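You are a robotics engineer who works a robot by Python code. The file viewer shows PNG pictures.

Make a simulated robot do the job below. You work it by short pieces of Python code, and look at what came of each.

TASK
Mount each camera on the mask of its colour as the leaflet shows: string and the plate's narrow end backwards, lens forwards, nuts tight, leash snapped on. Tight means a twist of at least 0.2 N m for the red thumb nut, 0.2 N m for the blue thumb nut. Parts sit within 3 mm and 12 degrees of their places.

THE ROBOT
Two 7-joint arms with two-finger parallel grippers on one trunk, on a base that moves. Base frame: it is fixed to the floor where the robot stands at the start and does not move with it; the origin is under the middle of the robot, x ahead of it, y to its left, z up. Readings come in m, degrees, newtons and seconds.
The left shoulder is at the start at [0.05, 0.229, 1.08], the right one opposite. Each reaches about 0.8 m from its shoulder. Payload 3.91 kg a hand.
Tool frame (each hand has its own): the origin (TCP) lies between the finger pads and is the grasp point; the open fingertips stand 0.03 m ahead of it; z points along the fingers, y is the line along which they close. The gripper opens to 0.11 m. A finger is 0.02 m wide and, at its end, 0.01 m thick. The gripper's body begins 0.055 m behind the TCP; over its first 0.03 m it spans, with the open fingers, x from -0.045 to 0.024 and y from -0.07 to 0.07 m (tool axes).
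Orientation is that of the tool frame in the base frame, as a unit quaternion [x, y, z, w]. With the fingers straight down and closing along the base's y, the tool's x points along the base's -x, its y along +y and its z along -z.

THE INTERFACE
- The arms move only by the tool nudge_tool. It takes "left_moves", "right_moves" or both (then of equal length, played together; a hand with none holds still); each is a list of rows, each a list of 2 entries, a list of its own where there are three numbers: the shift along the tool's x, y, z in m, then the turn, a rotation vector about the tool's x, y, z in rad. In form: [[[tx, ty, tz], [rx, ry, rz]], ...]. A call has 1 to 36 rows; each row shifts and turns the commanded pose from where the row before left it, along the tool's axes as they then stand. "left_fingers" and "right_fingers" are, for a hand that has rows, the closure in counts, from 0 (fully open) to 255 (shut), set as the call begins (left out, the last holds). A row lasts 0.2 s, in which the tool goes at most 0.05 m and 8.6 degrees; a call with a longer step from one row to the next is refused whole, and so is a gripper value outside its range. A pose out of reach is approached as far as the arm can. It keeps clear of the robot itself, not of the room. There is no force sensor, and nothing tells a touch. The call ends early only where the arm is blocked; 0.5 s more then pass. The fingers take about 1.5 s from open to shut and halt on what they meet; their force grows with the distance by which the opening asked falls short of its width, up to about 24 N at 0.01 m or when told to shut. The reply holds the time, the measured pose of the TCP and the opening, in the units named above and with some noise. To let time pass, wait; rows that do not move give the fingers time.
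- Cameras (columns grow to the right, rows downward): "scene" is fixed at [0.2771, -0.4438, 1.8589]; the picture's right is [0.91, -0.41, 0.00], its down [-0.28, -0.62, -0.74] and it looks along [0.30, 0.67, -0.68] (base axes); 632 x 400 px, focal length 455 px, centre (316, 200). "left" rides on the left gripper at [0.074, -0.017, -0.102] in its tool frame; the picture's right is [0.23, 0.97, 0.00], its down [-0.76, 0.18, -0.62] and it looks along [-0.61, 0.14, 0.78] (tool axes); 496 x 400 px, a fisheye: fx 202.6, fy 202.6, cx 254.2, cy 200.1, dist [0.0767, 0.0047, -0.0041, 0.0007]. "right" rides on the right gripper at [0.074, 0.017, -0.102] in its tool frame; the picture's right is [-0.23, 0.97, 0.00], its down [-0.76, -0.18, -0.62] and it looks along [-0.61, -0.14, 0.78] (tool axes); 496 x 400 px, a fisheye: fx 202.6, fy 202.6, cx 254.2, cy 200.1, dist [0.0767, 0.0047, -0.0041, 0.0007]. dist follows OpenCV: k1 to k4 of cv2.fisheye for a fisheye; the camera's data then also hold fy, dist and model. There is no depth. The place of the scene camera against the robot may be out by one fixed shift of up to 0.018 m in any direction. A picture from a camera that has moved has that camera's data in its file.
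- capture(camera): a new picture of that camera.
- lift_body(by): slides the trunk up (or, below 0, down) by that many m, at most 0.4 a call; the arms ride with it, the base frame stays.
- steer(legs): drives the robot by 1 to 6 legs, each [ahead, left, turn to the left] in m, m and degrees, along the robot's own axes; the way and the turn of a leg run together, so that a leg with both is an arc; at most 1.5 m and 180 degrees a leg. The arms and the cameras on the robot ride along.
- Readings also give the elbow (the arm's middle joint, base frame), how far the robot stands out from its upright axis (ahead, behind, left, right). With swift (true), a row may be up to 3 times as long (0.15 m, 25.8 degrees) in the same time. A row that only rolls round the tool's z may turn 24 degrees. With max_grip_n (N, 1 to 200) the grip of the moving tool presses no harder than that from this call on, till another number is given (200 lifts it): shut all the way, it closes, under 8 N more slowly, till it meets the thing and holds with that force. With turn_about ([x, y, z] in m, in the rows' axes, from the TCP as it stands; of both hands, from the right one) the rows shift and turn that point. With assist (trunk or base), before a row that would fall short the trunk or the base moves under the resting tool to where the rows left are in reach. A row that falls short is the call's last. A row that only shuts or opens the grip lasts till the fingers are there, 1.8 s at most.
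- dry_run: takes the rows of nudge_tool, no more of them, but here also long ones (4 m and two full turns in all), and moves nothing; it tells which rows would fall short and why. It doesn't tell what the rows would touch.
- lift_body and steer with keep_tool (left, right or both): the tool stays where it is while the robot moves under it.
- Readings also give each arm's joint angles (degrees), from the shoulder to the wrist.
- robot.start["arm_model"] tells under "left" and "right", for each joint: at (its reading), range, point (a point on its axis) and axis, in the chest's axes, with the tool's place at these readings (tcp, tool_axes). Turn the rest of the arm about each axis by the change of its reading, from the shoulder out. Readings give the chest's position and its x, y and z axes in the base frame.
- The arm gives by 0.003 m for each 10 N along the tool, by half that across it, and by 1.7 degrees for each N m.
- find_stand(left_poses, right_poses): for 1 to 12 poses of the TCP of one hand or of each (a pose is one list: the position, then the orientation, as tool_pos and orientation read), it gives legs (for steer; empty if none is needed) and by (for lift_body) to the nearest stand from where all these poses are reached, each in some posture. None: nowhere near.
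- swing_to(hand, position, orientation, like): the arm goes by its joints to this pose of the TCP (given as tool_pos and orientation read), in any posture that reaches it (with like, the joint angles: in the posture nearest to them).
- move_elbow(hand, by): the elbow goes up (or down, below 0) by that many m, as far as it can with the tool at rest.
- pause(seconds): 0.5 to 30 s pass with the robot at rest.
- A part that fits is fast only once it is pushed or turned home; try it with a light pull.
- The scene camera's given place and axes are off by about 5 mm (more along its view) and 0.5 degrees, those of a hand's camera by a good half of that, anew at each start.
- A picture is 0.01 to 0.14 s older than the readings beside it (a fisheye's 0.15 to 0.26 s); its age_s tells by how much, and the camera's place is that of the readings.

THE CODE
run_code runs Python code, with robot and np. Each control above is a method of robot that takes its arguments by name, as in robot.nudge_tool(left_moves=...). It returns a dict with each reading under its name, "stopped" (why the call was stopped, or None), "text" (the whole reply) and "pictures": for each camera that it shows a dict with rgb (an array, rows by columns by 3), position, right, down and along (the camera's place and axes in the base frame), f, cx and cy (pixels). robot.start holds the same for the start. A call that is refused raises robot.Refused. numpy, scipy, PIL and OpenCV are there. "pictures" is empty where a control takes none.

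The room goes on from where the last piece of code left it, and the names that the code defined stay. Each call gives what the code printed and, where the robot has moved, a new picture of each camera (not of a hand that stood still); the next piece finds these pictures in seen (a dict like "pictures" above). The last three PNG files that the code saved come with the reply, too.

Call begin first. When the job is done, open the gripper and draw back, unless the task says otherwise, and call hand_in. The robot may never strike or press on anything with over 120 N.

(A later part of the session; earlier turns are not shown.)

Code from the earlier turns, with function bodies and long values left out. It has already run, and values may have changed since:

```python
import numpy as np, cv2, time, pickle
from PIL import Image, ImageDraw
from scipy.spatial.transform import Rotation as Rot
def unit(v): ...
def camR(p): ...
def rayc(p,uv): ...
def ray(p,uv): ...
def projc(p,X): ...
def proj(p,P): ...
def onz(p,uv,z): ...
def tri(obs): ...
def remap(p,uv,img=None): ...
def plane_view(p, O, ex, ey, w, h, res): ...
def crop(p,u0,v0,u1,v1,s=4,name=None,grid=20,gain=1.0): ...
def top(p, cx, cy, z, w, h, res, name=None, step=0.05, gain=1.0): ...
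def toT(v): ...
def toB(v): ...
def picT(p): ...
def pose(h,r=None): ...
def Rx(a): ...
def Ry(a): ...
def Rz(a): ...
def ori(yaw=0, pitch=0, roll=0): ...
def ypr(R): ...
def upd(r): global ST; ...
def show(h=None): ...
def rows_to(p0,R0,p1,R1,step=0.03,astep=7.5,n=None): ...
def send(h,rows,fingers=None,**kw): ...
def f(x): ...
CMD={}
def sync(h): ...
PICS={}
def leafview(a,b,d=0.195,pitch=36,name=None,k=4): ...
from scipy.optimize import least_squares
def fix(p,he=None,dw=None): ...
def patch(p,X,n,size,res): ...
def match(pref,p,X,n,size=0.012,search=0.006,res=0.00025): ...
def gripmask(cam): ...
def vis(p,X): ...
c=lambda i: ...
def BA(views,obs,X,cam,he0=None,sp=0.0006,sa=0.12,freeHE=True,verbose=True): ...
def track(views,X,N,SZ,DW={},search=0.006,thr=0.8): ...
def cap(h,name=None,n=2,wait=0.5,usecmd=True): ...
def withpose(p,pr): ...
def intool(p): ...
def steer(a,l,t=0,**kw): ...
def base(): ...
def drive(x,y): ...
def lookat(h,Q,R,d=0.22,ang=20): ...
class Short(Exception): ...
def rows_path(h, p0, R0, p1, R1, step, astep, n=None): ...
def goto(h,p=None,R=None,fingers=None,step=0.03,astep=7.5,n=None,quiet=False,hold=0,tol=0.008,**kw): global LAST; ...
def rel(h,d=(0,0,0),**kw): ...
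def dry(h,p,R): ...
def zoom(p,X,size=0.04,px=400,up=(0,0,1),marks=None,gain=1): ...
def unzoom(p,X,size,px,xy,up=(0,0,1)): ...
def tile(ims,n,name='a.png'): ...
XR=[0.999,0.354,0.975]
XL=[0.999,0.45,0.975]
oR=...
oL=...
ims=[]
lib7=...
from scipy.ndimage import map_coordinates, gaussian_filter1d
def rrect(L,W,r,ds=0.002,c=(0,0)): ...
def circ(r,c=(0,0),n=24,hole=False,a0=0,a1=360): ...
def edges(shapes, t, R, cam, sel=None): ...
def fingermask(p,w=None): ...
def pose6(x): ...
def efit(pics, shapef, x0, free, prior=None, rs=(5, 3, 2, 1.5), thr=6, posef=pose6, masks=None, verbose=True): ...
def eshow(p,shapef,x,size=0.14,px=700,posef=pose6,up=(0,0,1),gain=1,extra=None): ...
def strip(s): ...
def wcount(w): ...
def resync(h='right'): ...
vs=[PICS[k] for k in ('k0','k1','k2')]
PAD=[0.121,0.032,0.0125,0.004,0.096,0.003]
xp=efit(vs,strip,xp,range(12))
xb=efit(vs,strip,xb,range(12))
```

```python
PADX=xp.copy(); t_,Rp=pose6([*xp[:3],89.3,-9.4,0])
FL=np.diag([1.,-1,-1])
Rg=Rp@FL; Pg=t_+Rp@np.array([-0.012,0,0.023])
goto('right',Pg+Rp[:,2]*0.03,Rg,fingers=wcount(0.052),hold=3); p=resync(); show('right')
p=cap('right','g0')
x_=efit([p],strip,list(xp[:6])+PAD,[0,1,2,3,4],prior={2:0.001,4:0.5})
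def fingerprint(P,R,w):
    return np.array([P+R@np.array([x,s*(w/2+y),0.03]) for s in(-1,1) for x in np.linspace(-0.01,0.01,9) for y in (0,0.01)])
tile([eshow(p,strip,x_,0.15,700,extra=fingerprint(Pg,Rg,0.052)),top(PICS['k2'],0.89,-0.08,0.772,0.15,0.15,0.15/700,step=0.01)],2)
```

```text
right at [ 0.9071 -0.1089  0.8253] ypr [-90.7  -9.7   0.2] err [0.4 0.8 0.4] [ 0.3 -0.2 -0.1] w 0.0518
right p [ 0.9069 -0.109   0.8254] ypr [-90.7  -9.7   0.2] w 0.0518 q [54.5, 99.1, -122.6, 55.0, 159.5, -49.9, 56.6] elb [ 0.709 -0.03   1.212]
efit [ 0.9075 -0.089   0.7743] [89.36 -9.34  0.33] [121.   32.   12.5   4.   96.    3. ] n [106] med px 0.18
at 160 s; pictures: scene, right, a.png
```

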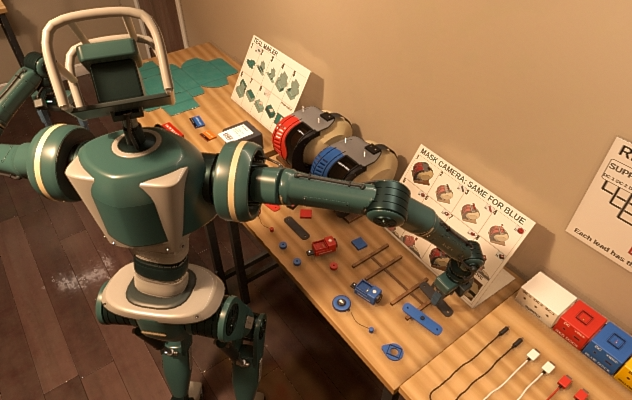

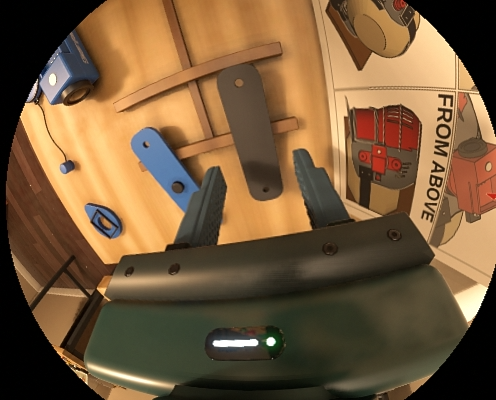

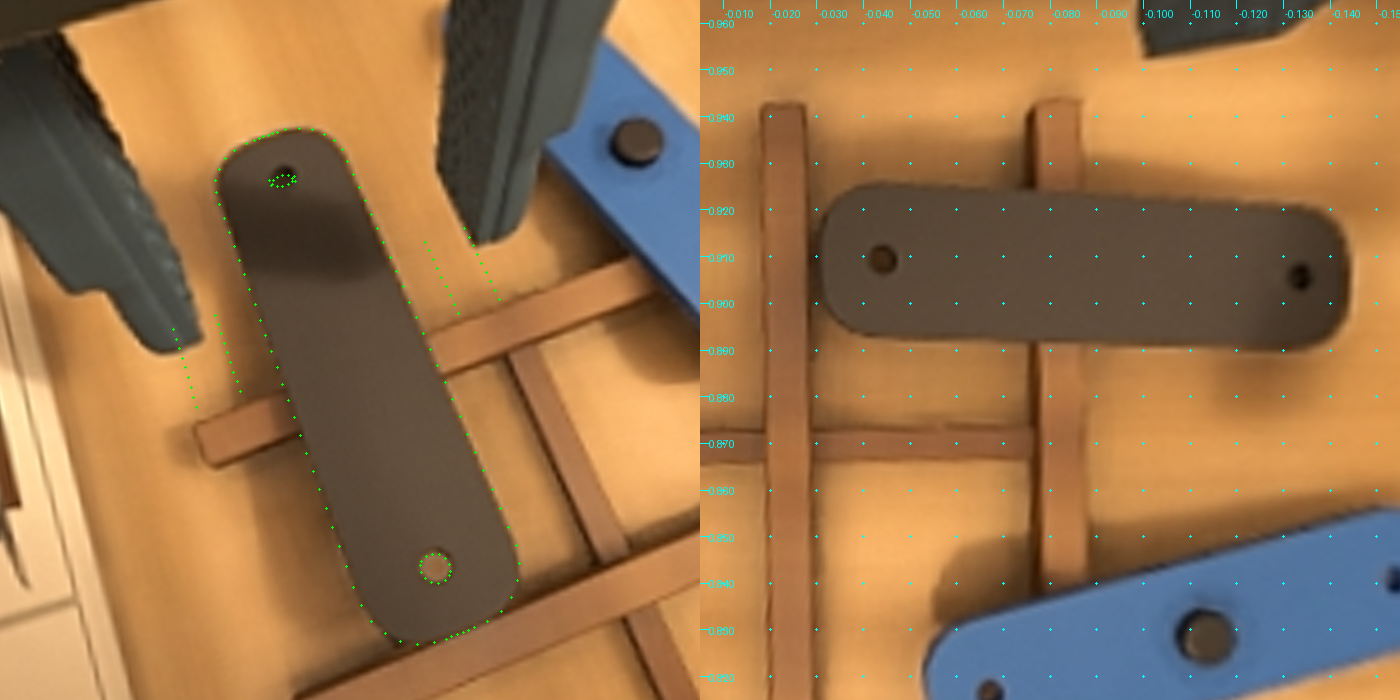

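```python
t_,Rp=pose6([0.9073,-0.0891,0.7744,89.3,-9.4,0]); Pg=t_+Rp@np.array([-0.015,0,0.023])
goto('right',Pg+Rp[:,2]*0.015,Rg); goto('right',Pg,Rg,step=0.005,hold=1); show('right')
goto('right',fingers=wcount(0.036),hold=3)
goto('right',fingers=255,hold=4); 
p=cap('right','g1')
rel('right',(0,0,0.03),step=0.01); p=cap('right','g2',3); t=intool(p)
def inhand6(x): return np.asarray(x[:3]),FL@Rz(x[3])@Ry(x[4])@Rx(x[5])
xh=efit([t],strip,[0.015,0,0.023,0,0,0]+PAD,range(6),posef=inhand6,prior={5:2})
tile([eshow(t,strip,xh,0.16,700,posef=inhand6,up=(0,0,-1))],1)
```

```text
right at [ 0.9083 -0.1097  0.8093] ypr [-90.8  -9.5  -0.3] err [ 1.2  0.4 -0.1] [ 0.1  0.3 -0. ] w 0.0518
right at [ 0.9068 -0.106   0.795 ] ypr [-90.8  -9.1  -0.1] err [-0.2  1.6  0.4] [-0.3  0.1 -0.1] w 0.0518
right p [ 0.9068 -0.106   0.795 ] ypr [-90.8  -9.1  -0.1] w 0.0518 q [74.5, 95.1, -146.2, 51.3, 163.6, -48.3, 54.4] elb [ 0.723 -0.025  1.19 ]
right at [ 0.9068 -0.106   0.7949] ypr [-90.8  -9.1  -0.1] err [-0.2  1.6  0.3] [-0.3  0.1 -0.1] w 0.0359
right at [ 0.9068 -0.106   0.795 ] ypr [-90.8  -9.2   0. ] err [-0.2  1.6  0.4] [-0.2 -0.  -0.1] w 0.0308
right at [ 0.9063 -0.108   0.8262] ypr [-90.8  -9.4  -0.4] err [-0.8 -0.4  1.6] [0.  0.4 0. ] w 0.0308
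efit [0.0135 0.0001 0.0254] [0.12 0.55 0.02] [121.   32.   12.5   4.   96.    3. ] n [87] med px 0.17
at 166 s; pictures: scene, right, a.png
```

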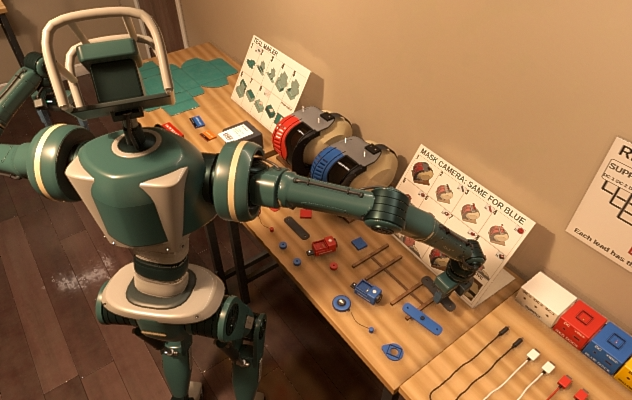

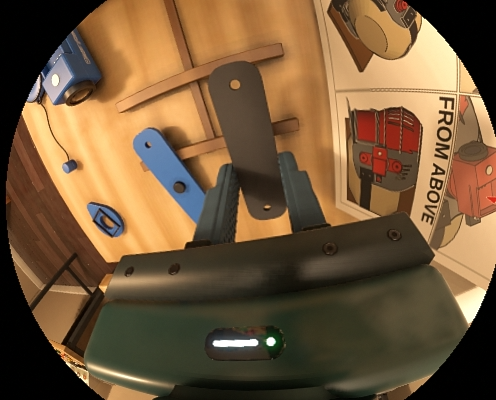

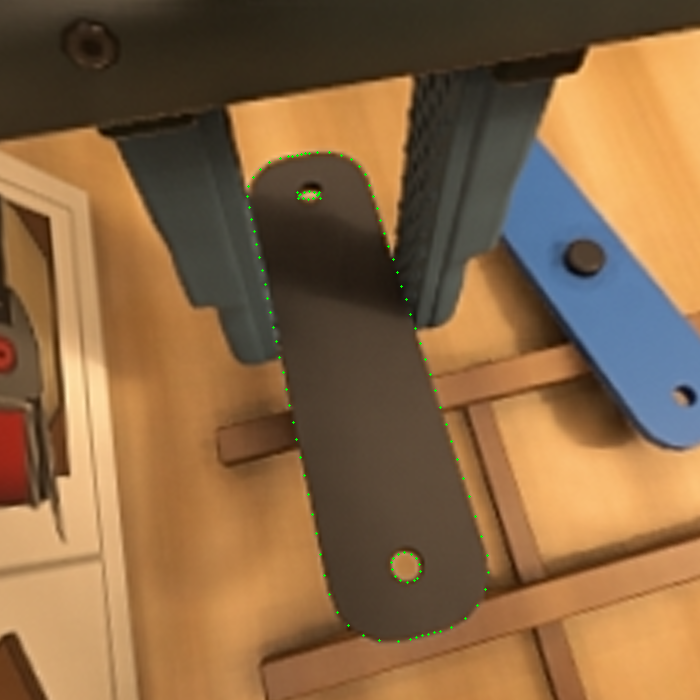

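```python
lib8=r'''
FL=np.diag([1.,-1,-1])
def inhand6(x): return np.asarray(x[:3]),FL@Rz(x[3])@Ry(x[4])@Rx(x[5])
def toolfor(xh,tw,yaw,pitch=0,roll=0):
    th,Rh=inhand6(xh); Rw=Rz(yaw)@Ry(pitch)@Rx(roll); R=Rw@Rh.T
    return np.asarray(tw,float)-R@th,R
def partworld(xh,tool):
    th,Rh=inhand6(xh); return tool[0]+tool[1]@th,tool[1]@Rh
def ring(c,r,n=16,R=np.eye(3)):
    t=np.arange(n)*2*np.pi/n; return np.asarray(c)+np.stack([r*np.cos(t),r*np.sin(t),0*t],1)@R.T
'''
open('lib8.py','w').write(lib8); exec(lib8)
STUD={'blue':np.array([[0.9996,0.3555,0.9895],[0.9984,0.4512,0.9895]])}
goto('right',[0.86,-0.05,0.93],ori(-70,0)); goto('right',[0.86,0.15,1.07],ori(0,0)); 
S=STUD['blue']; cS=S.mean(0); yawS=np.degrees(np.arctan2(*(S[0]-S[1])[[1,0]])); print(yawS)
P_,R_=toolfor(xh,cS+[-0.03,0,0.04],yawS); goto('right',P_,R_); resync()
P_,R_=toolfor(xh,cS+[-0.028,0,0.010],yawS); goto('right',P_,R_,step=0.01); show('right')
p=cap('right','h0',3); t=intool(p)
xh=efit([t],strip,xh,range(6),posef=inhand6,prior={5:2},rs=(2,1.5))
tile([zoom(p,s_,0.03,450,marks=ring(s_,0.0025)) for s_ in S],2)
```

```text
right at [ 0.8619 -0.051   0.9299] ypr [-69.8   0.   -0.3] err [ 1.9 -1.  -0.1] [-0.1  0.2  0.2] w 0.0308
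right at [0.861  0.148  1.0693] ypr [ 0.4 -0.3 -0.2] err [ 1.  -2.  -0.7] [-0.2  0.3  0.4] w 0.0308
-89.28159527395111
right at [0.971  0.4166 1.0544] ypr [90.8 -0.5  0.2] err [ 2.1 -0.5 -0.4] [0.1 0.2 0.2] w 0.0308
right at [0.9709 0.4186 1.0235] ypr [90.6 -0.9  0.3] err [-0.1  1.5 -1.3] [-0.4  0.2  0. ] w 0.0308
right p [0.9709 0.4186 1.0235] ypr [90.6 -0.9  0.3] w 0.0308 q [70.5, 54.3, -56.5, 76.3, 74.2, -104.8, -28.7] elb [0.814 0.173 1.148]
efit [0.0136 0.     0.026 ] [-0.07  1.29 -0.35] [121.   32.   12.5   4.   96.    3. ] n [82] med px 0.20
at 175 s; pictures: scene, right, a.png
```

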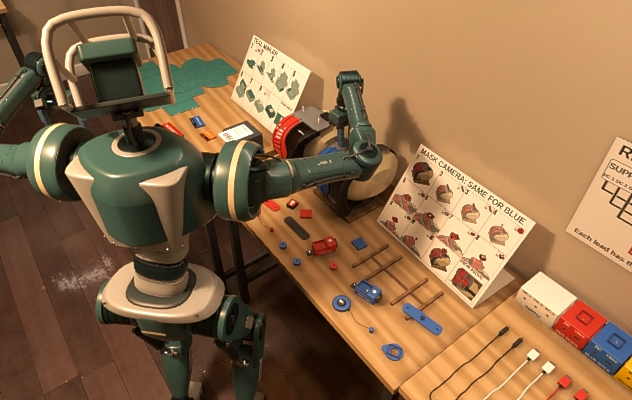

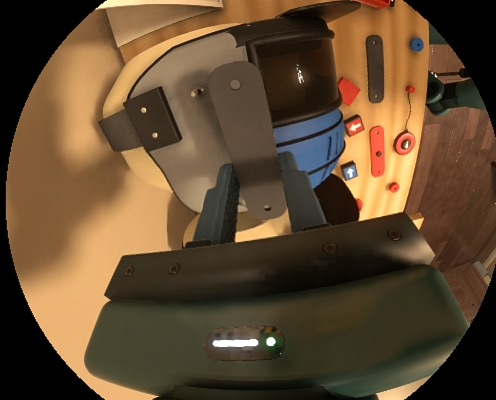

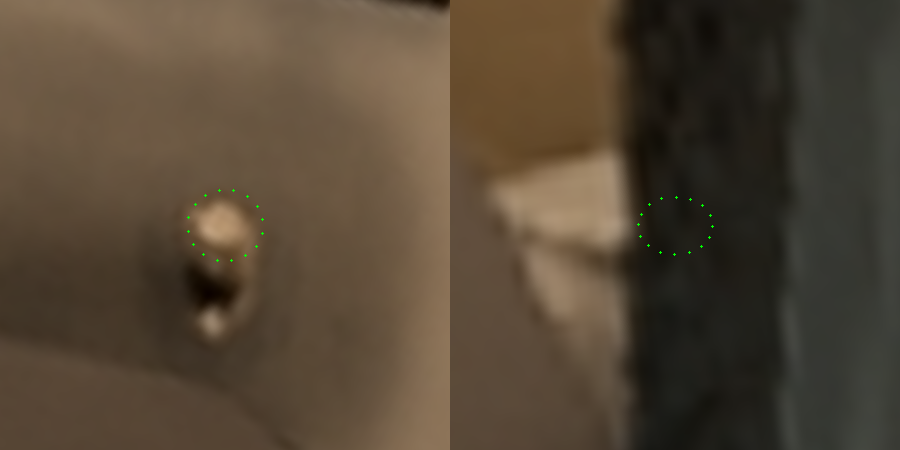

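```python
xh=np.array([0.01355,0.00005,0.0257,0.0,0.9,0.0]+PAD)
def holeview(p,xh,S,name='a.png',size=0.02):
    tw,Rw=partworld(xh,p['tool']); ims=[]
    for s_,sg in zip(S,(1,-1)):
        hb=tw+Rw@np.array([sg*xh[10]/2,0,-xh[9]])
        print('hole bottom - stud tip (mm)',((hb-s_)*1000).round(2))
        ims.append(zoom(p,hb,size,400,up=(1,0,0),gain=1.5)); ims.append(zoom(p,hb,size,400,up=(1,0,0),marks=np.vstack([ring(s_,0.0017),ring(hb,0.003,24)]),gain=1.5))
    tile(ims,4,name)
P_,R_=toolfor(xh,cS+[0,0,0.0075],yawS); goto('right',P_+[0,0,0.003],R_,step=0.01); goto('right',P_,R_)
p=cap('right','h1',3); holeview(p,xh,S)
```

```text
right at [0.9974 0.4184 1.0241] ypr [90.8 -1.3 -0. ] err [-1.4  1.1 -1.4] [-0.4 -0.   0.1] w 0.0308
right at [0.998  0.4173 1.0219] ypr [90.8 -1.2 -0.1] err [-0.9 -0.  -0.6] [-0.3 -0.1  0.1] w 0.0308
hole bottom - stud tip (mm) [-0.94 -0.05  3.61]
hole bottom - stud tip (mm) [-1.01  0.24  2.98]
at 178 s; pictures: scene, right, a.png
```

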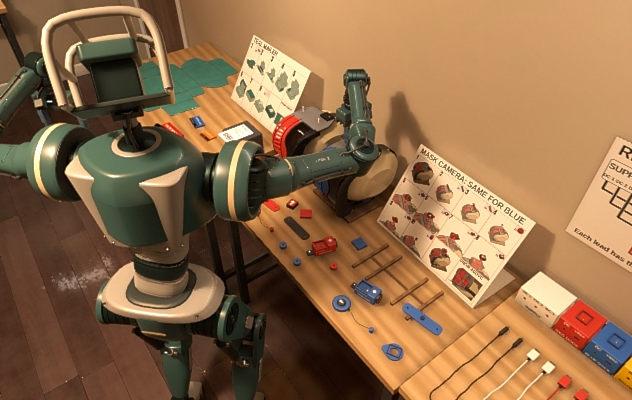

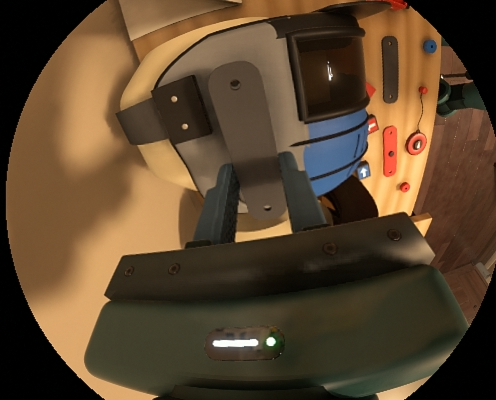

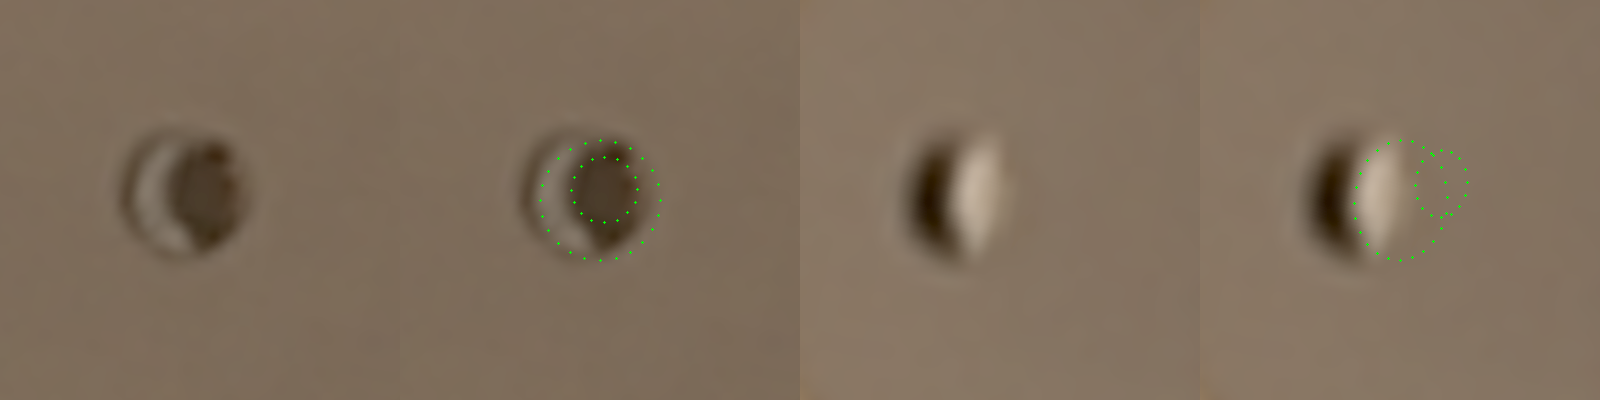

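```python
rel('right',(0.0009,0,-0.002),n=2)
p=cap('right','h2',3,usecmd=False); holeview(p,xh,S)
```

```text
right at [0.9988 0.4189 1.0191] ypr [90.8 -1.2  0.1] err [-1.   1.6 -1.4] [-0.3  0.1  0.1] w 0.0308
hole bottom - stud tip (mm) [-0.22  0.82  0.52]
hole bottom - stud tip (mm) [-0.26  1.11 -0.14]
at 179 s; pictures: scene, a.png
```

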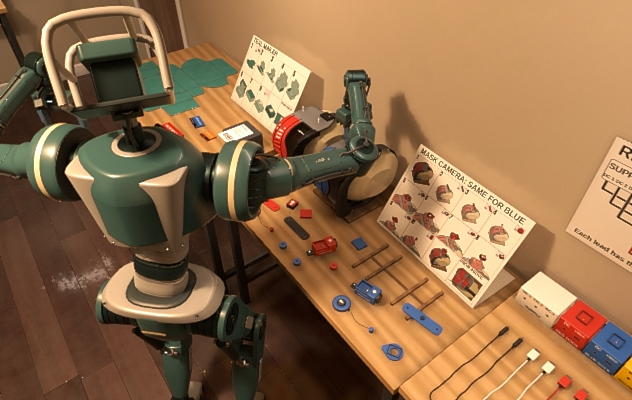

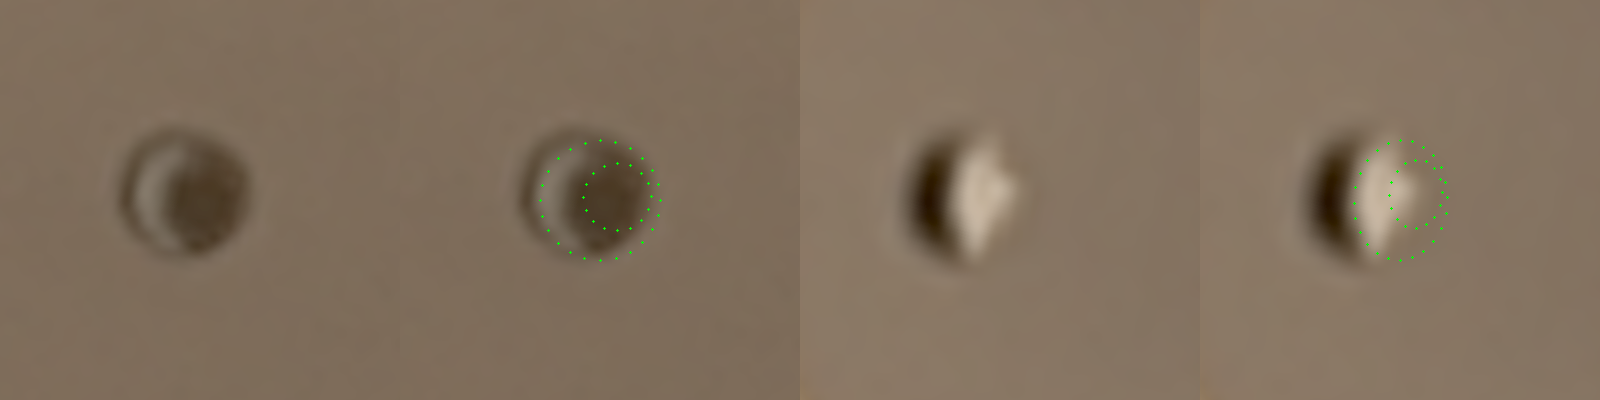

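```python
def turn_about(h,c,dyaw,d=(0,0,0),**kw):
    p0,R0=CMD[h]; D=Rz(dyaw); c=np.asarray(c,float)
    return goto(h,c+D@(p0-c)+np.asarray(d,float),D@R0,**kw)
turn_about('right',S[0],-0.2,(0,-0.0002,0))
rel('right',(0,0,-0.004),n=4)
p=cap('right','h3',3,usecmd=False); holeview(p,xh,S)
x_=efit([intool(p)],strip,xh,range(6),posef=inhand6,prior={5:2},rs=(3,2,1.5))
```

```text
right at [0.9987 0.4188 1.0191] ypr [90.8 -1.2  0.1] err [-1.3  1.7 -1.4] [-0.3  0.1  0.3] w 0.0308
right at [0.9986 0.4176 1.0152] ypr [90.8 -1.2  0.1] err [-1.4  0.5 -1.3] [-0.3  0.1  0.3] w 0.0308
hole bottom - stud tip (mm) [-0.99 -0.39 -3.68]
hole bottom - stud tip (mm) [-1.01 -0.1  -4.3 ]
efit [0.0136 0.     0.0262] [-0.04  1.   -0.26] [121.   32.   12.5   4.   96.    3. ] n [78] med px 0.19
at 181 s; pictures: scene, right, a.png
```

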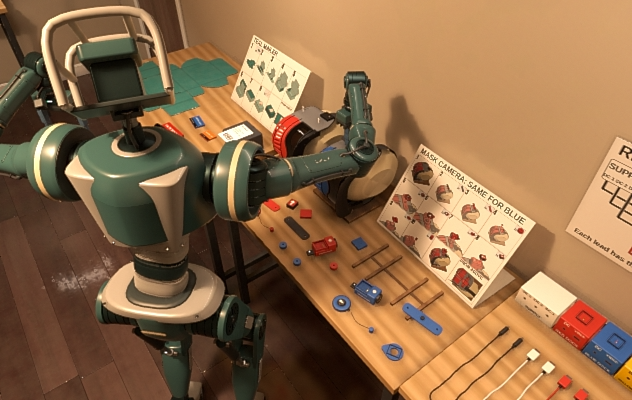

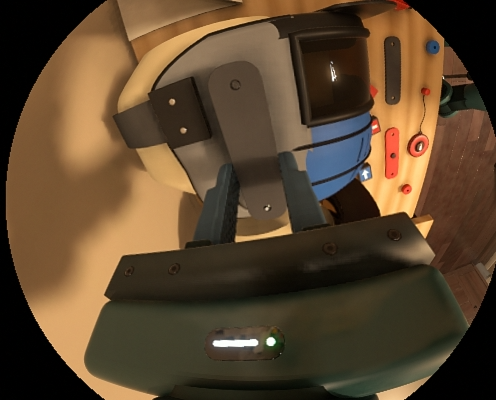

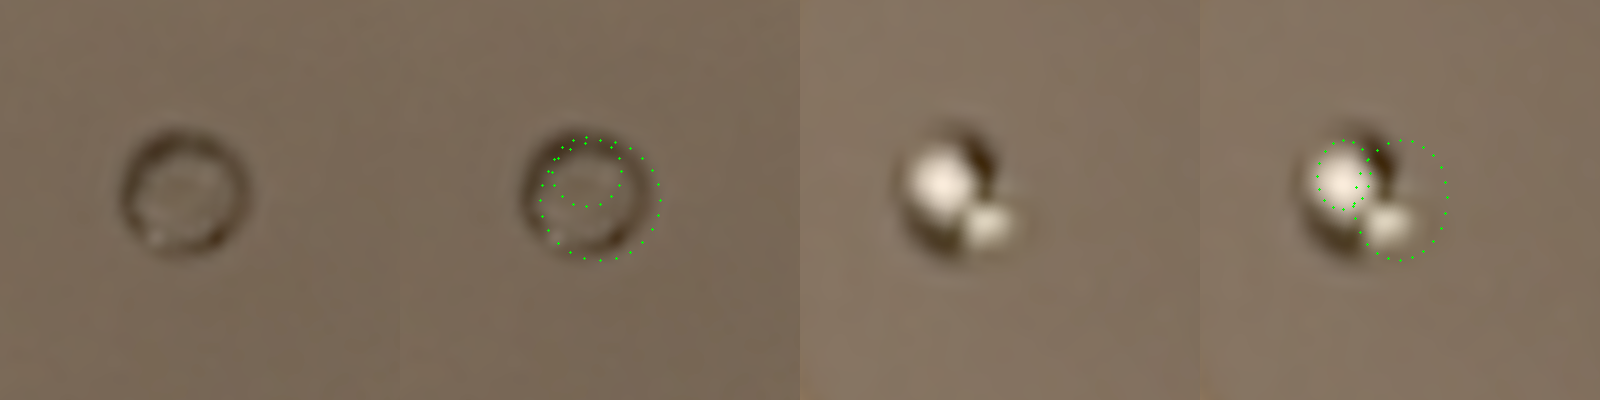

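```python
def flow(pa,pb,X,size=0.04,search=0.004,n=(0,0,1)):
    # where does the patch at X (in pa) show in pb, in px
    q=dict(pa); q['rgb']=pb['rgb']; uv,s=match(pa,q,np.asarray(X,float),n,size,search); return uv,s
rel('right',(0,0,-0.009),n=6)
for i in range(3):
    p=cap('right','h4',2,usecmd=False)
    x_=efit([intool(p)],strip,xh,range(6),posef=inhand6,prior={5:2},rs=(3,2,1.5)); print('pad top',partworld(x_,p['tool'])[0])
    if i<2: rel('right',(0,0,-0.002),n=2)
```

```text
right at [0.9988 0.4172 1.0058] ypr [90.8 -1.2 -0.1] err [-1.2  0.1 -1.7] [-0.3 -0.1  0.3] w 0.0308
efit [0.0137 0.     0.0262] [ 0.09  1.3  -0.32] [121.   32.   12.5   4.   96.    3. ] n [81] med px 0.19
pad top [0.9981 0.4028 0.9797]
right at [0.9981 0.4167 1.0046] ypr [90.8 -1.2 -0.1] err [-1.9 -0.4 -0.9] [-0.3 -0.1  0.3] w 0.0308
efit [0.0137 0.     0.0262] [ 0.04  1.21 -0.12] [121.   32.   12.5   4.   96.    3. ] n [79] med px 0.21
pad top [0.9982 0.4029 0.9787]
right at [0.9989 0.4176 1.0032] ypr [90.8 -1.2  0.1] err [-1.1  0.5 -0.3] [-0.3  0.1  0.3] w 0.0308
efit [0.0137 0.0001 0.026 ] [ 0.13  1.34 -0.22] [121.   32.   12.5   4.   96.    3. ] n [81] med px 0.15
pad top [0.9985 0.403  0.977 ]
at 185 s; pictures: scene, right
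```

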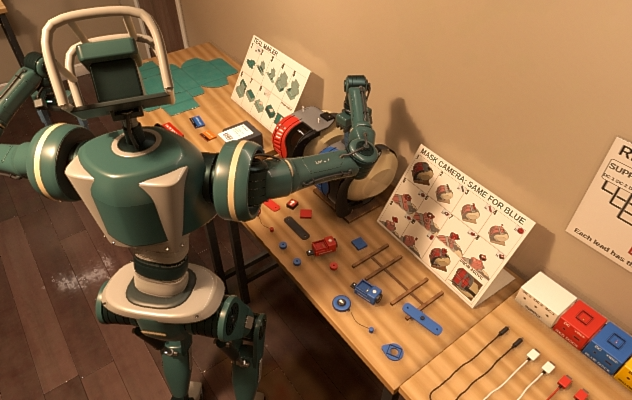

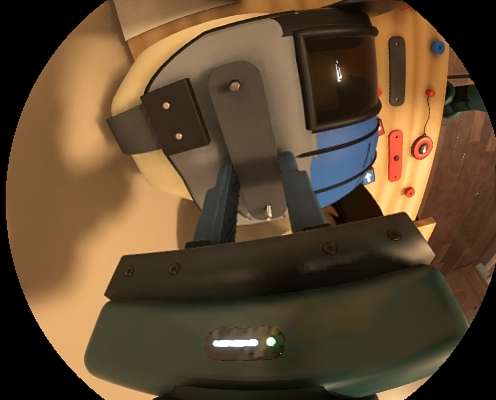

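```python
lib9=r'''
MASKY={'blue':0.403,'red':0.648}
def scene_pts(p,uv):
    # rough depth of static things: mask tops and the table
    X=np.full((len(uv),3),np.nan); d=ray(p,uv); c=p['position']
    dn=d[:,2]<-0.15
    if c[2]>1.0:
        A=onz(p,uv,0.966)
        for y in MASKY.values():
            k=dn&(A[:,0]>0.935)&(A[:,0]<1.075)&(abs(A[:,1]-y)<0.085); X[k]=A[k]
    B=onz(p,uv,0.765); k=dn&np.isnan(X[:,0])&(B[:,0]>0.61)&(B[:,0]<0.97)&(B[:,1]>-0.6)&(B[:,1]<1.3)
    for z in np.linspace(0.77,0.99,12):
        if z<c[2]:
            A=onz(p,uv,z); k&=~((A[:,0]>0.84)&(A[:,1]>0.27)&(A[:,1]<0.78))
    X[k]=B[k]; return X
def vo(pa,pb,excl=None,verbose=False):
    # true tool motion between two near pictures; returns shift (m), turn (deg), in the table frame
    m=fingermask(pa)&fingermask(pb)
    if excl is not None: cv2.fillConvexPoly(m,cv2.convexHull(np.round(excl).astype('i4')),0)
    m=cv2.erode(m,np.ones((13,13),'u1'))
    ga,gb=[cv2.cvtColor(p['rgb'],cv2.COLOR_RGB2GRAY) for p in (pa,pb)]
    gb=np.clip(gb*(ga[m>0].mean()/gb[m>0].mean()),0,255).astype('u1')
    uv=cv2.goodFeaturesToTrack(ga,300,0.003,5,mask=m,blockSize=5)[:,0]
    X=scene_pts(pa,uv.astype(float)); k=~np.isnan(X[:,0]); uv,X=uv[k],X[k]
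    g=proj(pb,X).astype('f4')
    u2,st,err=cv2.calcOpticalFlowPyrLK(ga,gb,uv[:,None],g[:,None].copy(),winSize=(11,11),maxLevel=0,flags=cv2.OPTFLOW_USE_INITIAL_FLOW,criteria=(3,50,0.001))
    k=(st[:,0]>0)&(err[:,0]<12); u2=u2[k,0]; X=X[k]
    def res(x): return np.r_[((proj(fix(pb,None,x*1e-3),X)-u2)/0.12).ravel(),x[:3]/3,x[3:]/2]
    s=least_squares(res,np.zeros(6),loss='cauchy')
    x=s.x*1e-3; P=pb['tool'][0]+x[3:]; R=Rot.from_rotvec(x[:3]).as_matrix()@pb['tool'][1]
    if verbose: print('vo n',len(X),int((X[:,2]>0.9).sum()),'med px %.2f'%(np.median(abs(s.fun))*0.12))
    return P-pa['tool'][0],np.degrees(Rot.from_matrix(R@pa['tool'][1].T).as_rotvec())
def heldbox(p,x0,x1,y,z0=0.015,z1=0.035):
    return proj(intool(p),np.array([[a,b,c] for a in np.linspace(x0,x1,5) for b in (-y,y) for c in (z0,z1)]))
def press(h,d,k,excl=None,n=2):
    global PP
    pa=cap(h,None,2,usecmd=False); tot=np.zeros(3)
    for i in range(k):
        rel(h,d,n=n,quiet=True,tol=0.02); pb=cap(h,None,2,usecmd=False)
        dp,da=vo(pa,pb,excl); tot+=dp
        print('step',i,'moved mm',(dp*1000).round(2),'turn',da.round(2),'total',(tot*1000).round(2),'read',pb['tool'][0],'read-cmd',((pb['tool'][0]-CMD[h][0])*1000).round(1),'w',pb['w']); pa=pb
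    PP=pb; return pb
'''
open('lib9.py','w').write(lib9); exec(lib9)
ex=heldbox(p,-0.05,0.078,0.02)
for a,b in (('h1','h2'),('h2','h3'),('h3','h4')): print([v.round(2) for v in (lambda r:(r[0]*1000,r[1]))(vo(PICS[a],PICS[b],ex,True))])
p=press('right',(0,0,-0.001),2,ex)
x_=efit([intool(p)],strip,xh,range(6),posef=inhand6,prior={5:2},rs=(3,2,1.5))
```

```text
vo n 50 50 med px 0.10
[array([ 0.81,  0.11, -2.74]), array([-0.03, -0.1 ,  0.02])]
vo n 57 57 med px 0.15
[array([-0.41, -1.18, -4.14]), array([ 0.15, -0.05,  0.05])]
vo n 54 54 med px 0.34
[array([  1.07,  -0.1 , -12.5 ]), array([-0.09,  0.38, -0.1 ])]
step 0 moved mm [ 0.15  0.18 -1.2 ] turn [-0.28  0.11 -0.05] total [ 0.15  0.18 -1.2 ] read [0.9994 0.4159 1.0013] read-cmd [-0.6 -1.2 -1.2] w 0.0308
step 1 moved mm [ 0.    0.02 -0.01] turn [-0.03  0.03  0.01] total [ 0.15  0.2  -1.21] read [0.9993 0.4159 1.0013] read-cmd [-0.7 -1.2 -0.2] w 0.0308
efit [0.0137 0.0001 0.0261] [ 0.13  1.32 -0.3 ] [121.   32.   12.5   4.   96.    3. ] n [81] med px 0.19
at 188 s; pictures: scene
```

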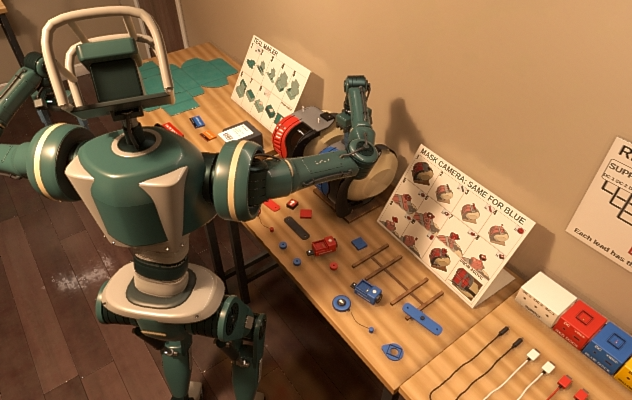

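```python
p=press('right',(0,0,-0.001),2,ex)
x_=efit([intool(p)],strip,xh,range(6),posef=inhand6,prior={5:2},rs=(3,2,1.5)); show('right')
```

```text
step 0 moved mm [-0.87  0.54 -2.18] turn [-0.03 -0.01  0.05] total [-0.87  0.54 -2.18] read [0.9985 0.4173 0.9991] read-cmd [-1.5  0.2 -1.4] w 0.0308
step 1 moved mm [ 0.08 -0.02 -1.06] turn [-0.05  0.01 -0.06] total [-0.79  0.52 -3.24] read [0.9985 0.4176 0.9978] read-cmd [-1.5  0.5 -1.7] w 0.0308
efit [ 0.0137 -0.0001  0.0264] [-0.29  1.65 -0.08] [121.   32.   12.5   4.   96.    3. ] n [77] med px 0.22
right p [0.9985 0.4178 0.9972] ypr [90.8 -1.2  0.1] w 0.0308 q [69.9, 51.4, -57.5, 67.3, 71.1, -101.1, -34.9] elb [0.814 0.184 1.144]
at 190 s; pictures: scene, right
```

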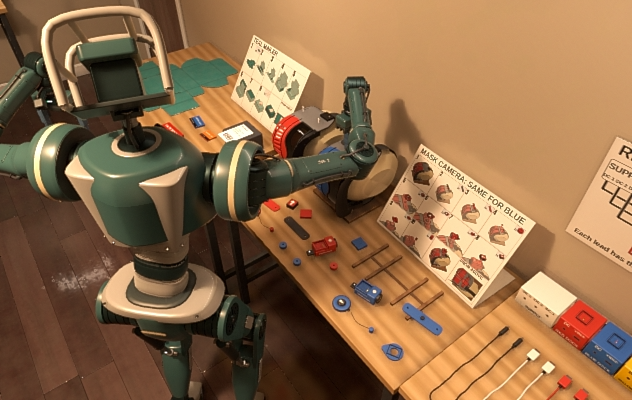

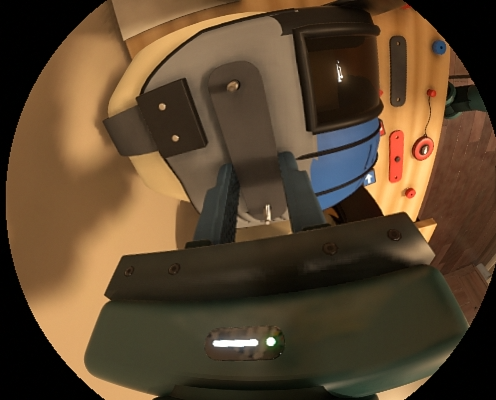

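```python
goto('right',fingers=wcount(0.046),hold=4)
rel('right',(0,0,0.04),step=0.01,fingers=wcount(0.046)); goto('right',fingers=wcount(0.08),hold=3)
pa=cap('right','pb0'); goto('right',[0.985,0.39,1.04],ori(0,10)); pb=cap('right','pb1')
x_=efit([pa,pb],strip,[0.999,0.4033,0.9715,90.7,0,0]+PAD,range(6),rs=(4,3,2,1.5))
tile([eshow(q,strip,x_,0.15,600) for q in (pa,pb)],2)
```

```text
right at [0.9985 0.4178 0.9972] ypr [90.8 -1.2  0.1] err [-1.5  0.7 -2.3] [-0.3  0.1  0.3] w 0.0461
right at [0.9986 0.4169 1.0392] ypr [90.8 -1.2  0.1] err [-1.3 -0.2 -0.3] [-0.3  0.1  0.3] w 0.0461
right at [0.9987 0.4169 1.0392] ypr [90.8 -1.2  0.1] err [-1.3 -0.2 -0.3] [-0.3  0.1  0.3] w 0.08
right at [0.9833 0.3905 1.0389] ypr [-0.3 10.2 -0.4] err [-1.7  0.5 -1.1] [-0.4 -0.2 -0.4] w 0.08
efit [0.999  0.4028 0.9714] [90.93 -0.82  1.47] [121.   32.   12.5   4.   96.    3. ] n [97, 91] med px 0.26
at 198 s; pictures: scene, right, a.png
```

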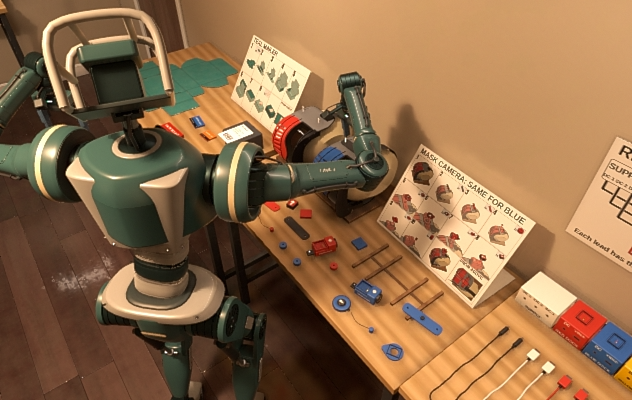

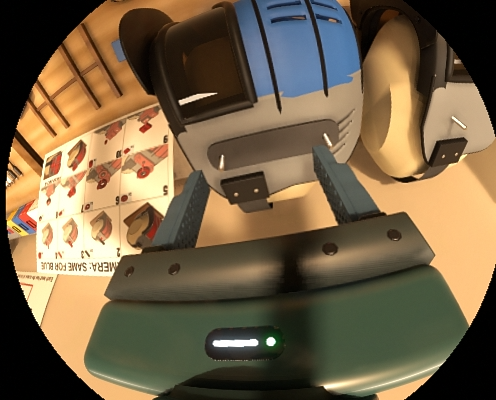

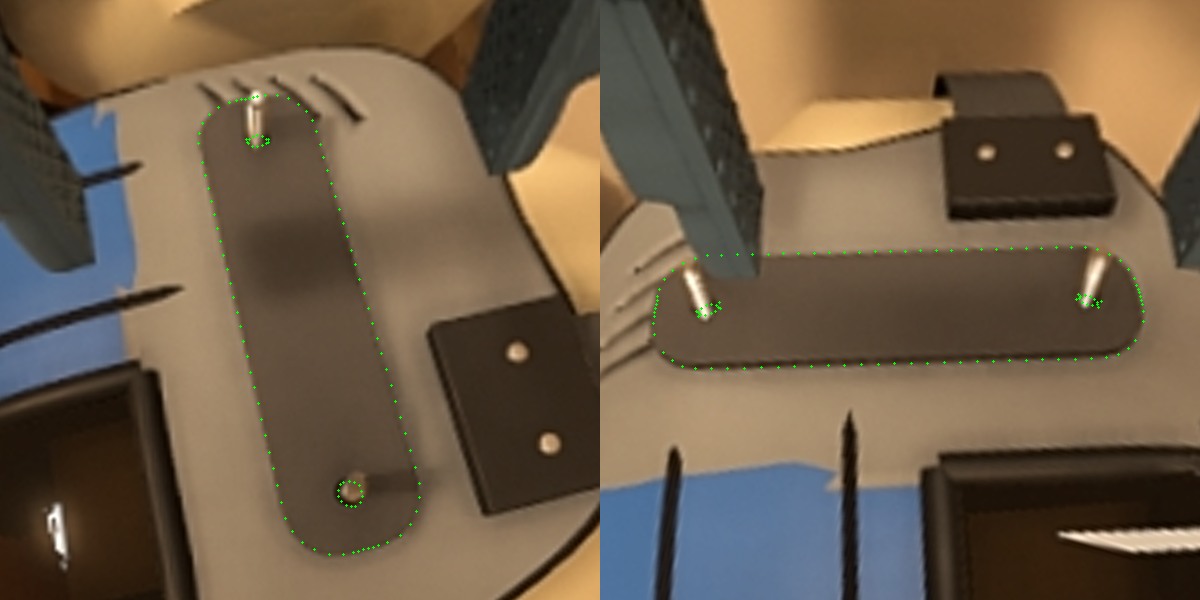

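```python
def bar(s):  # top edges only
    return [(*rrect(s[0],s[1],s[2]),None,0),(*circ(s[5],(s[4]/2,0),14,True),None,0),(*circ(s[5],(-s[4]/2,0),14,True),None,0)]
BAR=[0.121,0.0316,0.0125,0.004,0.0958,0.003]
vs=[PICS[k] for k in ('k0','k1','k2')]
xb=efit(vs,bar,[0.8288,-0.111,0.7722,103.46,-6.5,0]+BAR,[0,1,2,3,4,5,6,7,8,10,11],rs=(2,1.5))
goto('right',[0.93,0.35,1.07],ori(0,0)); goto('right',[0.84,0.12,1.05],ori(-20,0)); goto('right',[0.83,-0.10,0.90],ori(-70,0),fingers=wcount(0.052)); resync()
t_,Rp=pose6([*xb[:4],-7,0]); Rg=Rp@FL; Pg=t_+Rp@np.array([-0.011,0,0.0245])
goto('right',Pg+Rp[:,2]*0.025,Rg,step=0.015); show('right')
p=cap('right','g0')
x_=efit([p],bar,list(xb[:6])+BAR,[0,1,2,3,4],prior={2:0.001,4:0.5},rs=(3,2,1.5))
tile([eshow(p,bar,x_,0.15,700,extra=fingerprint(Pg,Rg,0.052))],1)
```

```text
efit [ 0.8288 -0.111   0.7722] [103.46  -6.14  -2.87] [121.11  31.55  12.49   4.    95.35   2.91] n [112, 112, 112] med px 0.11
right at [0.93   0.3495 1.0696] ypr [-0.   0.1 -0.5] err [ 0.  -0.5 -0.4] [-0.5 -0.1 -0. ] w 0.08
right at [0.839  0.1222 1.0514] ypr [-19.8   0.3   0.1] err [-1.   2.2  1.4] [ 0.  -0.4  0.2] w 0.08
right at [ 0.8285 -0.1009  0.9022] ypr [-70.2  -0.    0. ] err [-1.5 -0.9  2.2] [ 0.   0.  -0.2] w 0.052
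right at [ 0.8348 -0.1282  0.8188] ypr [-76.3  -6.4  -0.1] err [ 2.1 -0.7 -1.2] [-0.6 -0.   0.3] w 0.052
right p [ 0.8348 -0.1282  0.8188] ypr [-76.3  -6.4  -0.1] w 0.052 q [84.0, 117.6, -131.7, 69.9, 120.9, -51.2, 58.8] elb [ 0.623 -0.082  1.201]
efit [ 0.8287 -0.1107  0.7727] [103.4   -6.34  -2.87] [121.   31.6  12.5   4.   95.8   3. ] n [112] med px 0.12
at 207 s; pictures: scene, right, a.png
```

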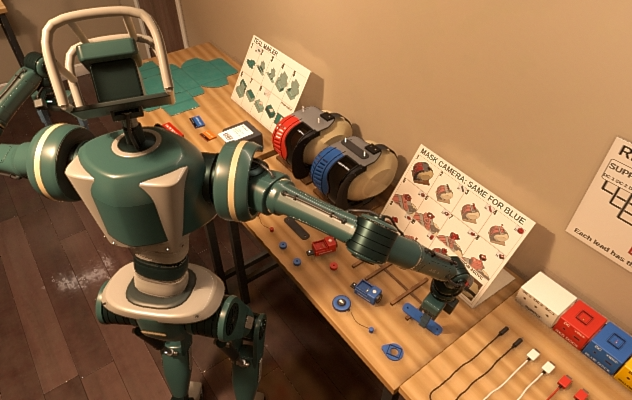

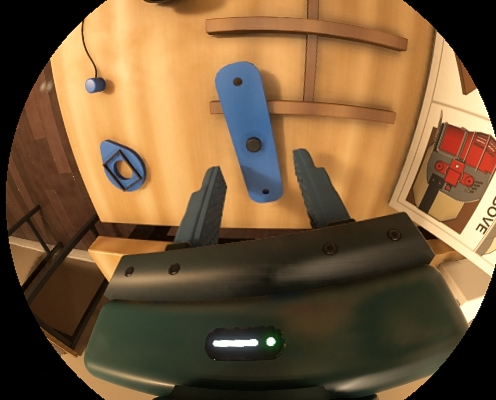

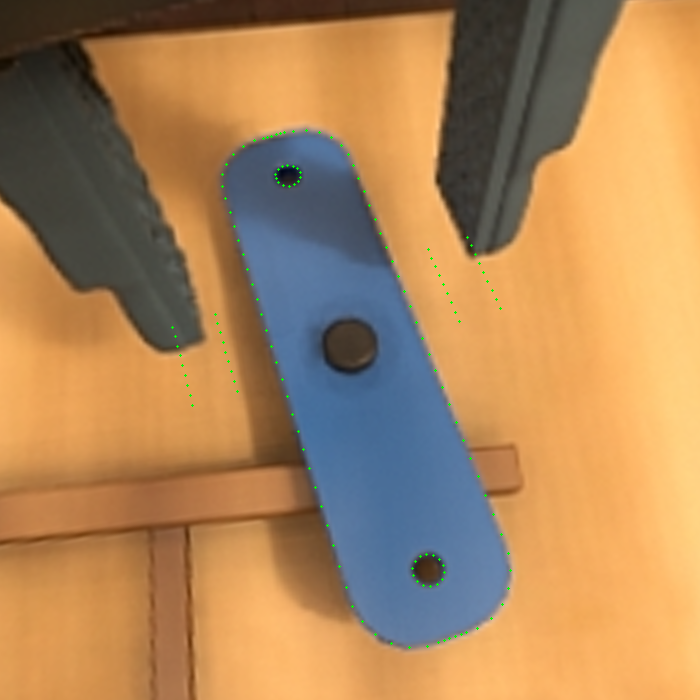

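```python
resync()
t_,Rp=pose6([0.8287,-0.1108,0.7724,103.4,-6.3,-1.5]); Rg=Rp@FL; Pg=t_+Rp@np.array([-0.011,0,0.0245])
goto('right',Pg+Rp[:,2]*0.010,Rg,step=0.008); goto('right',Pg,Rg,step=0.004,hold=1)
goto('right',fingers=wcount(0.036),hold=3)
goto('right',fingers=255,hold=4)
rel('right',(0,0,0.03),step=0.01); p=cap('right','g2',3); t=intool(p)
xh=efit([t],bar,[0.011,0,0.0245,0,0,0]+BAR,range(6),posef=inhand6,prior={5:2})
tile([eshow(t,bar,xh,0.16,600,posef=inhand6,up=(0,0,-1))],1)
```

```text
right at [ 0.8301 -0.1257  0.8051] ypr [-76.8  -6.7   1.6] err [-1.2 -0.4 -0.4] [ 0.4 -0.  -0.3] w 0.052
right at [ 0.831  -0.1223  0.7953] ypr [-76.8  -6.7   1.6] err [-0.2  1.9 -0.2] [ 0.4 -0.  -0.3] w 0.052
right at [ 0.831  -0.1224  0.7953] ypr [-76.8  -6.7   1.6] err [-0.2  1.8 -0.2] [ 0.4 -0.  -0.3] w 0.0351
right at [ 0.831  -0.1224  0.7953] ypr [-76.8  -6.7   1.6] err [-0.2  1.8 -0.2] [ 0.4 -0.  -0.3] w 0.0309
right at [ 0.8312 -0.1229  0.8256] ypr [-76.8  -6.7   1.6] err [-0.   1.3  0.1] [ 0.4 -0.  -0.2] w 0.0309
efit [0.009  0.     0.0243] [-0.12  0.11  0.28] [121.   31.6  12.5   4.   95.8   3. ] n [83] med px 0.15
at 214 s; pictures: scene, right, a.png
```

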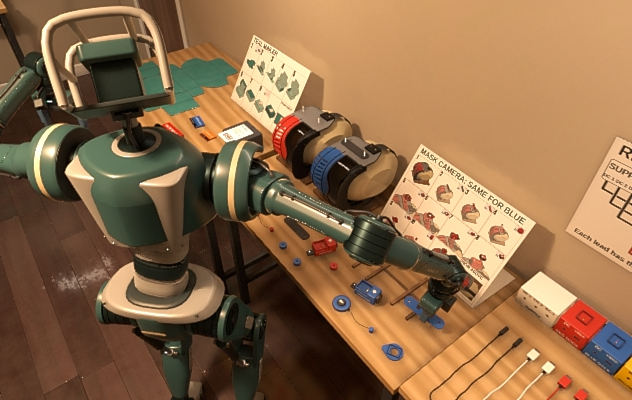

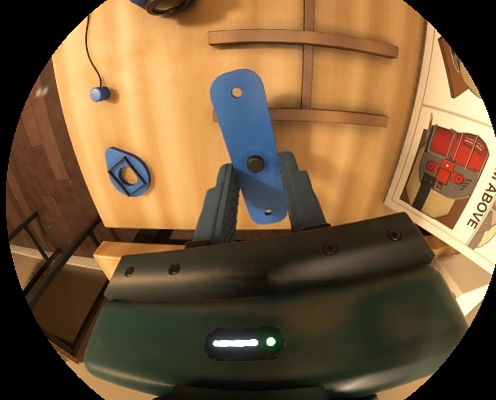

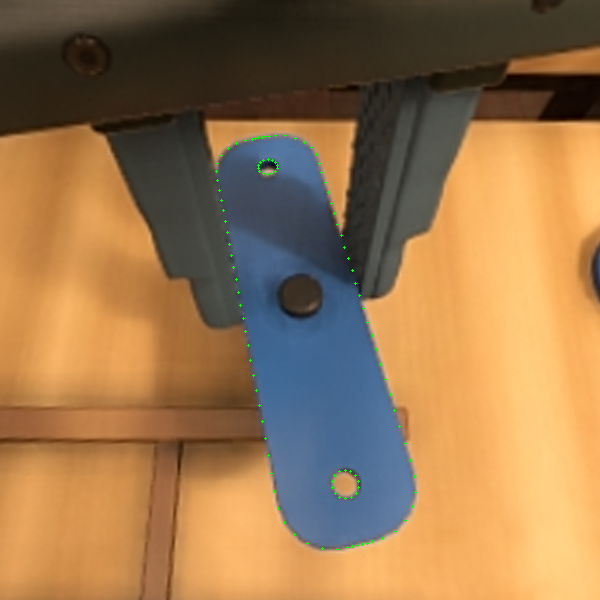

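```python
def shifted(p,d,rv=(0,0,0)):
    return fix(withpose(p,(p['tool'][0]+np.asarray(d),Rot.from_rotvec(rv,degrees=True).as_matrix()@p['tool'][1])))
def loc(p,ref,excl=None,verbose=True):
    dp,da=vo(ref,p,excl,verbose)
    q=fix(withpose(p,(ref['tool'][0]+dp,Rot.from_rotvec(da,degrees=True).as_matrix()@ref['tool'][1])))
    if verbose: print('loc - read (mm)',((q['tool'][0]-p['tool'][0])*1000).round(2),'deg',np.degrees(Rot.from_matrix(q['tool'][1]@p['tool'][1].T).as_rotvec()).round(2))
    return q
REFB=shifted(PICS['h3'],(0.0009,0.0003,0))
goto('right',[0.83,-0.05,0.93],ori(-60,0)); goto('right',[0.86,0.15,1.07],ori(0,0))
P_,R_=toolfor(xh,cS+[0,0,0.04],yawS); goto('right',P_,R_); resync()
P_,R_=toolfor(xh,cS+[0,0,0.0085],yawS); goto('right',P_,R_,step=0.008)
p=cap('right','h1',3); x_=efit([intool(p)],bar,xh,range(6),posef=inhand6,prior={5:2},rs=(2,1.5))
ex=heldbox(p,-0.055,0.078,0.02)
q=loc(p,REFB,ex); holeview(q,xh,S)
```

```text
right at [ 0.8304 -0.0496  0.9308] ypr [-60.5  -0.3  -0.1] err [0.4 0.4 0.8] [ 0.2  0.3 -0.5] w 0.0309
right at [0.8598 0.1497 1.0729] ypr [-0.1  0.   0.2] err [-0.2 -0.3  2.9] [ 0.2 -0.  -0.1] w 0.0309
right at [1.0011 0.4135 1.0569] ypr [90.6  0.4  0.4] err [2.1 1.2 3.1] [ 0.5  0.2 -0.2] w 0.0309
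right at [0.9999 0.4099 1.0219] ypr [90.9 -0.1  0.3] err [ 0.9 -2.5 -0.4] [-0.   0.1  0.1] w 0.0309
efit [0.0088 0.0001 0.0237] [-0.16 -0.3   0.29] [121.   31.6  12.5   4.   95.8   3. ] n [86] med px 0.17
vo n 54 54 med px 0.41
loc - read (mm) [-0.52  1.32  0.25] deg [-0.16 -0.08 -0.08]
hole bottom - stud tip (mm) [ 0.26 -1.75  4.95]
hole bottom - stud tip (mm) [ 0.24 -1.66  4.62]
at 223 s; pictures: scene, right, a.png
```

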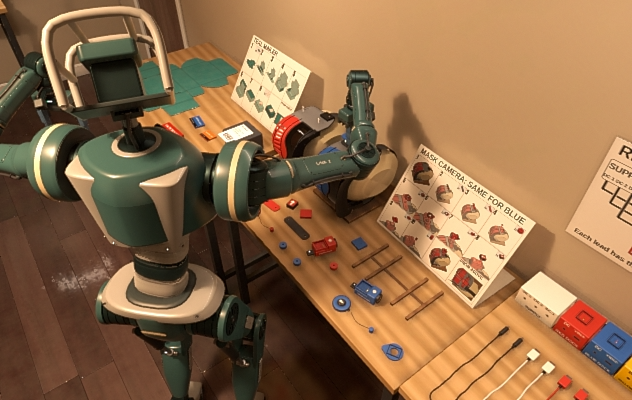

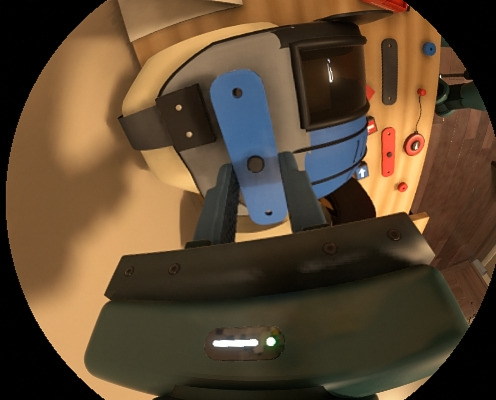

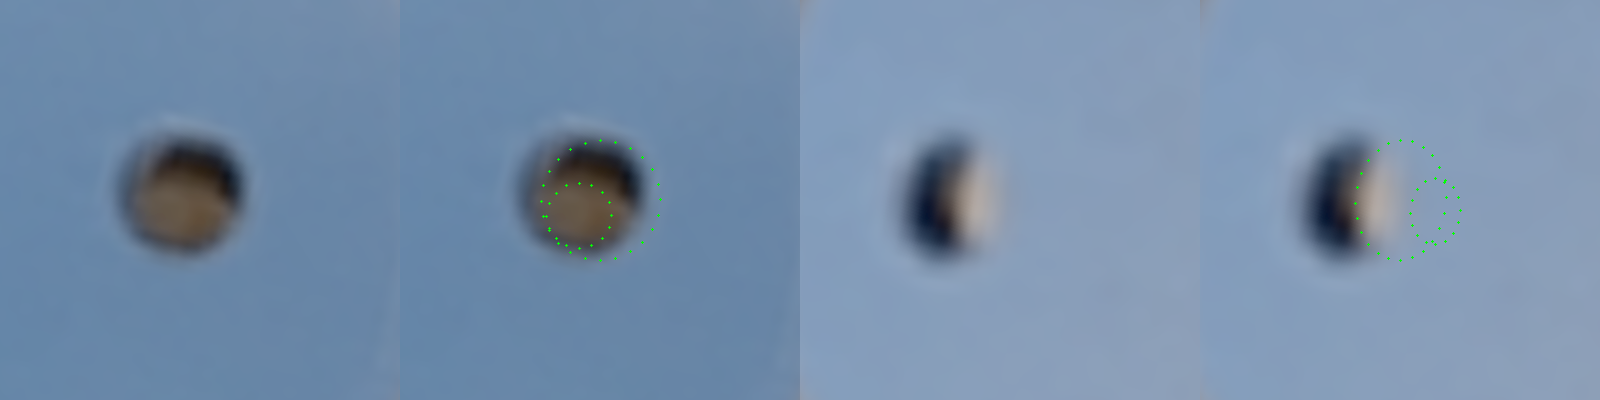

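```python
def servo(xh,tw,yaw,ref,excl,it=5,tol=0.0003,ztol=0.0008,fitf=None):
    for i in range(it):
        p=cap('right',None,2,usecmd=False); q=loc(p,ref,excl,False) if ref is not None else p
        t,R=partworld(xh,q['tool']); e=np.asarray(tw)-t
        dy=(yaw-np.degrees(np.arctan2(R[1,0],R[0,0]))+180)%360-180
        print('servo err mm',(e*1000).round(2),'yaw %.2f'%dy)
        if (np.linalg.norm(e[:2])<tol and abs(e[2])<ztol and abs(dy)<0.3) or i==it-1: break
        turn_about('right',CMD['right'][0]+(t-q['tool'][0]),dy if abs(dy)>0.15 else 0,e*(1 if np.linalg.norm(e)>0.0012 else 0.8),quiet=True,n=2)
    return q
xh[2]=0.024; xh[0]=0.0089; xh[4]=-0.1
q=servo(xh,cS+[0,0,0.0055],yawS,REFB,ex,it=6); holeview(q,xh,S)
```

```text
servo err mm [-0.56  1.61 -4.15] yaw 0.00
servo err mm [ 0.79 -0.51  0.9 ] yaw 0.01
servo err mm [ 0.61  1.03 -1.06] yaw 0.07
servo err mm [-0.45 -0.26  0.53] yaw 0.03
servo err mm [-0.51 -0.27 -0.54] yaw -0.00
servo err mm [-0.51 -0.28  0.78] yaw 0.05
hole bottom - stud tip (mm) [0.49 0.21 0.98]
hole bottom - stud tip (mm) [0.56 0.3  0.46]
at 229 s; pictures: scene, right, a.png
```

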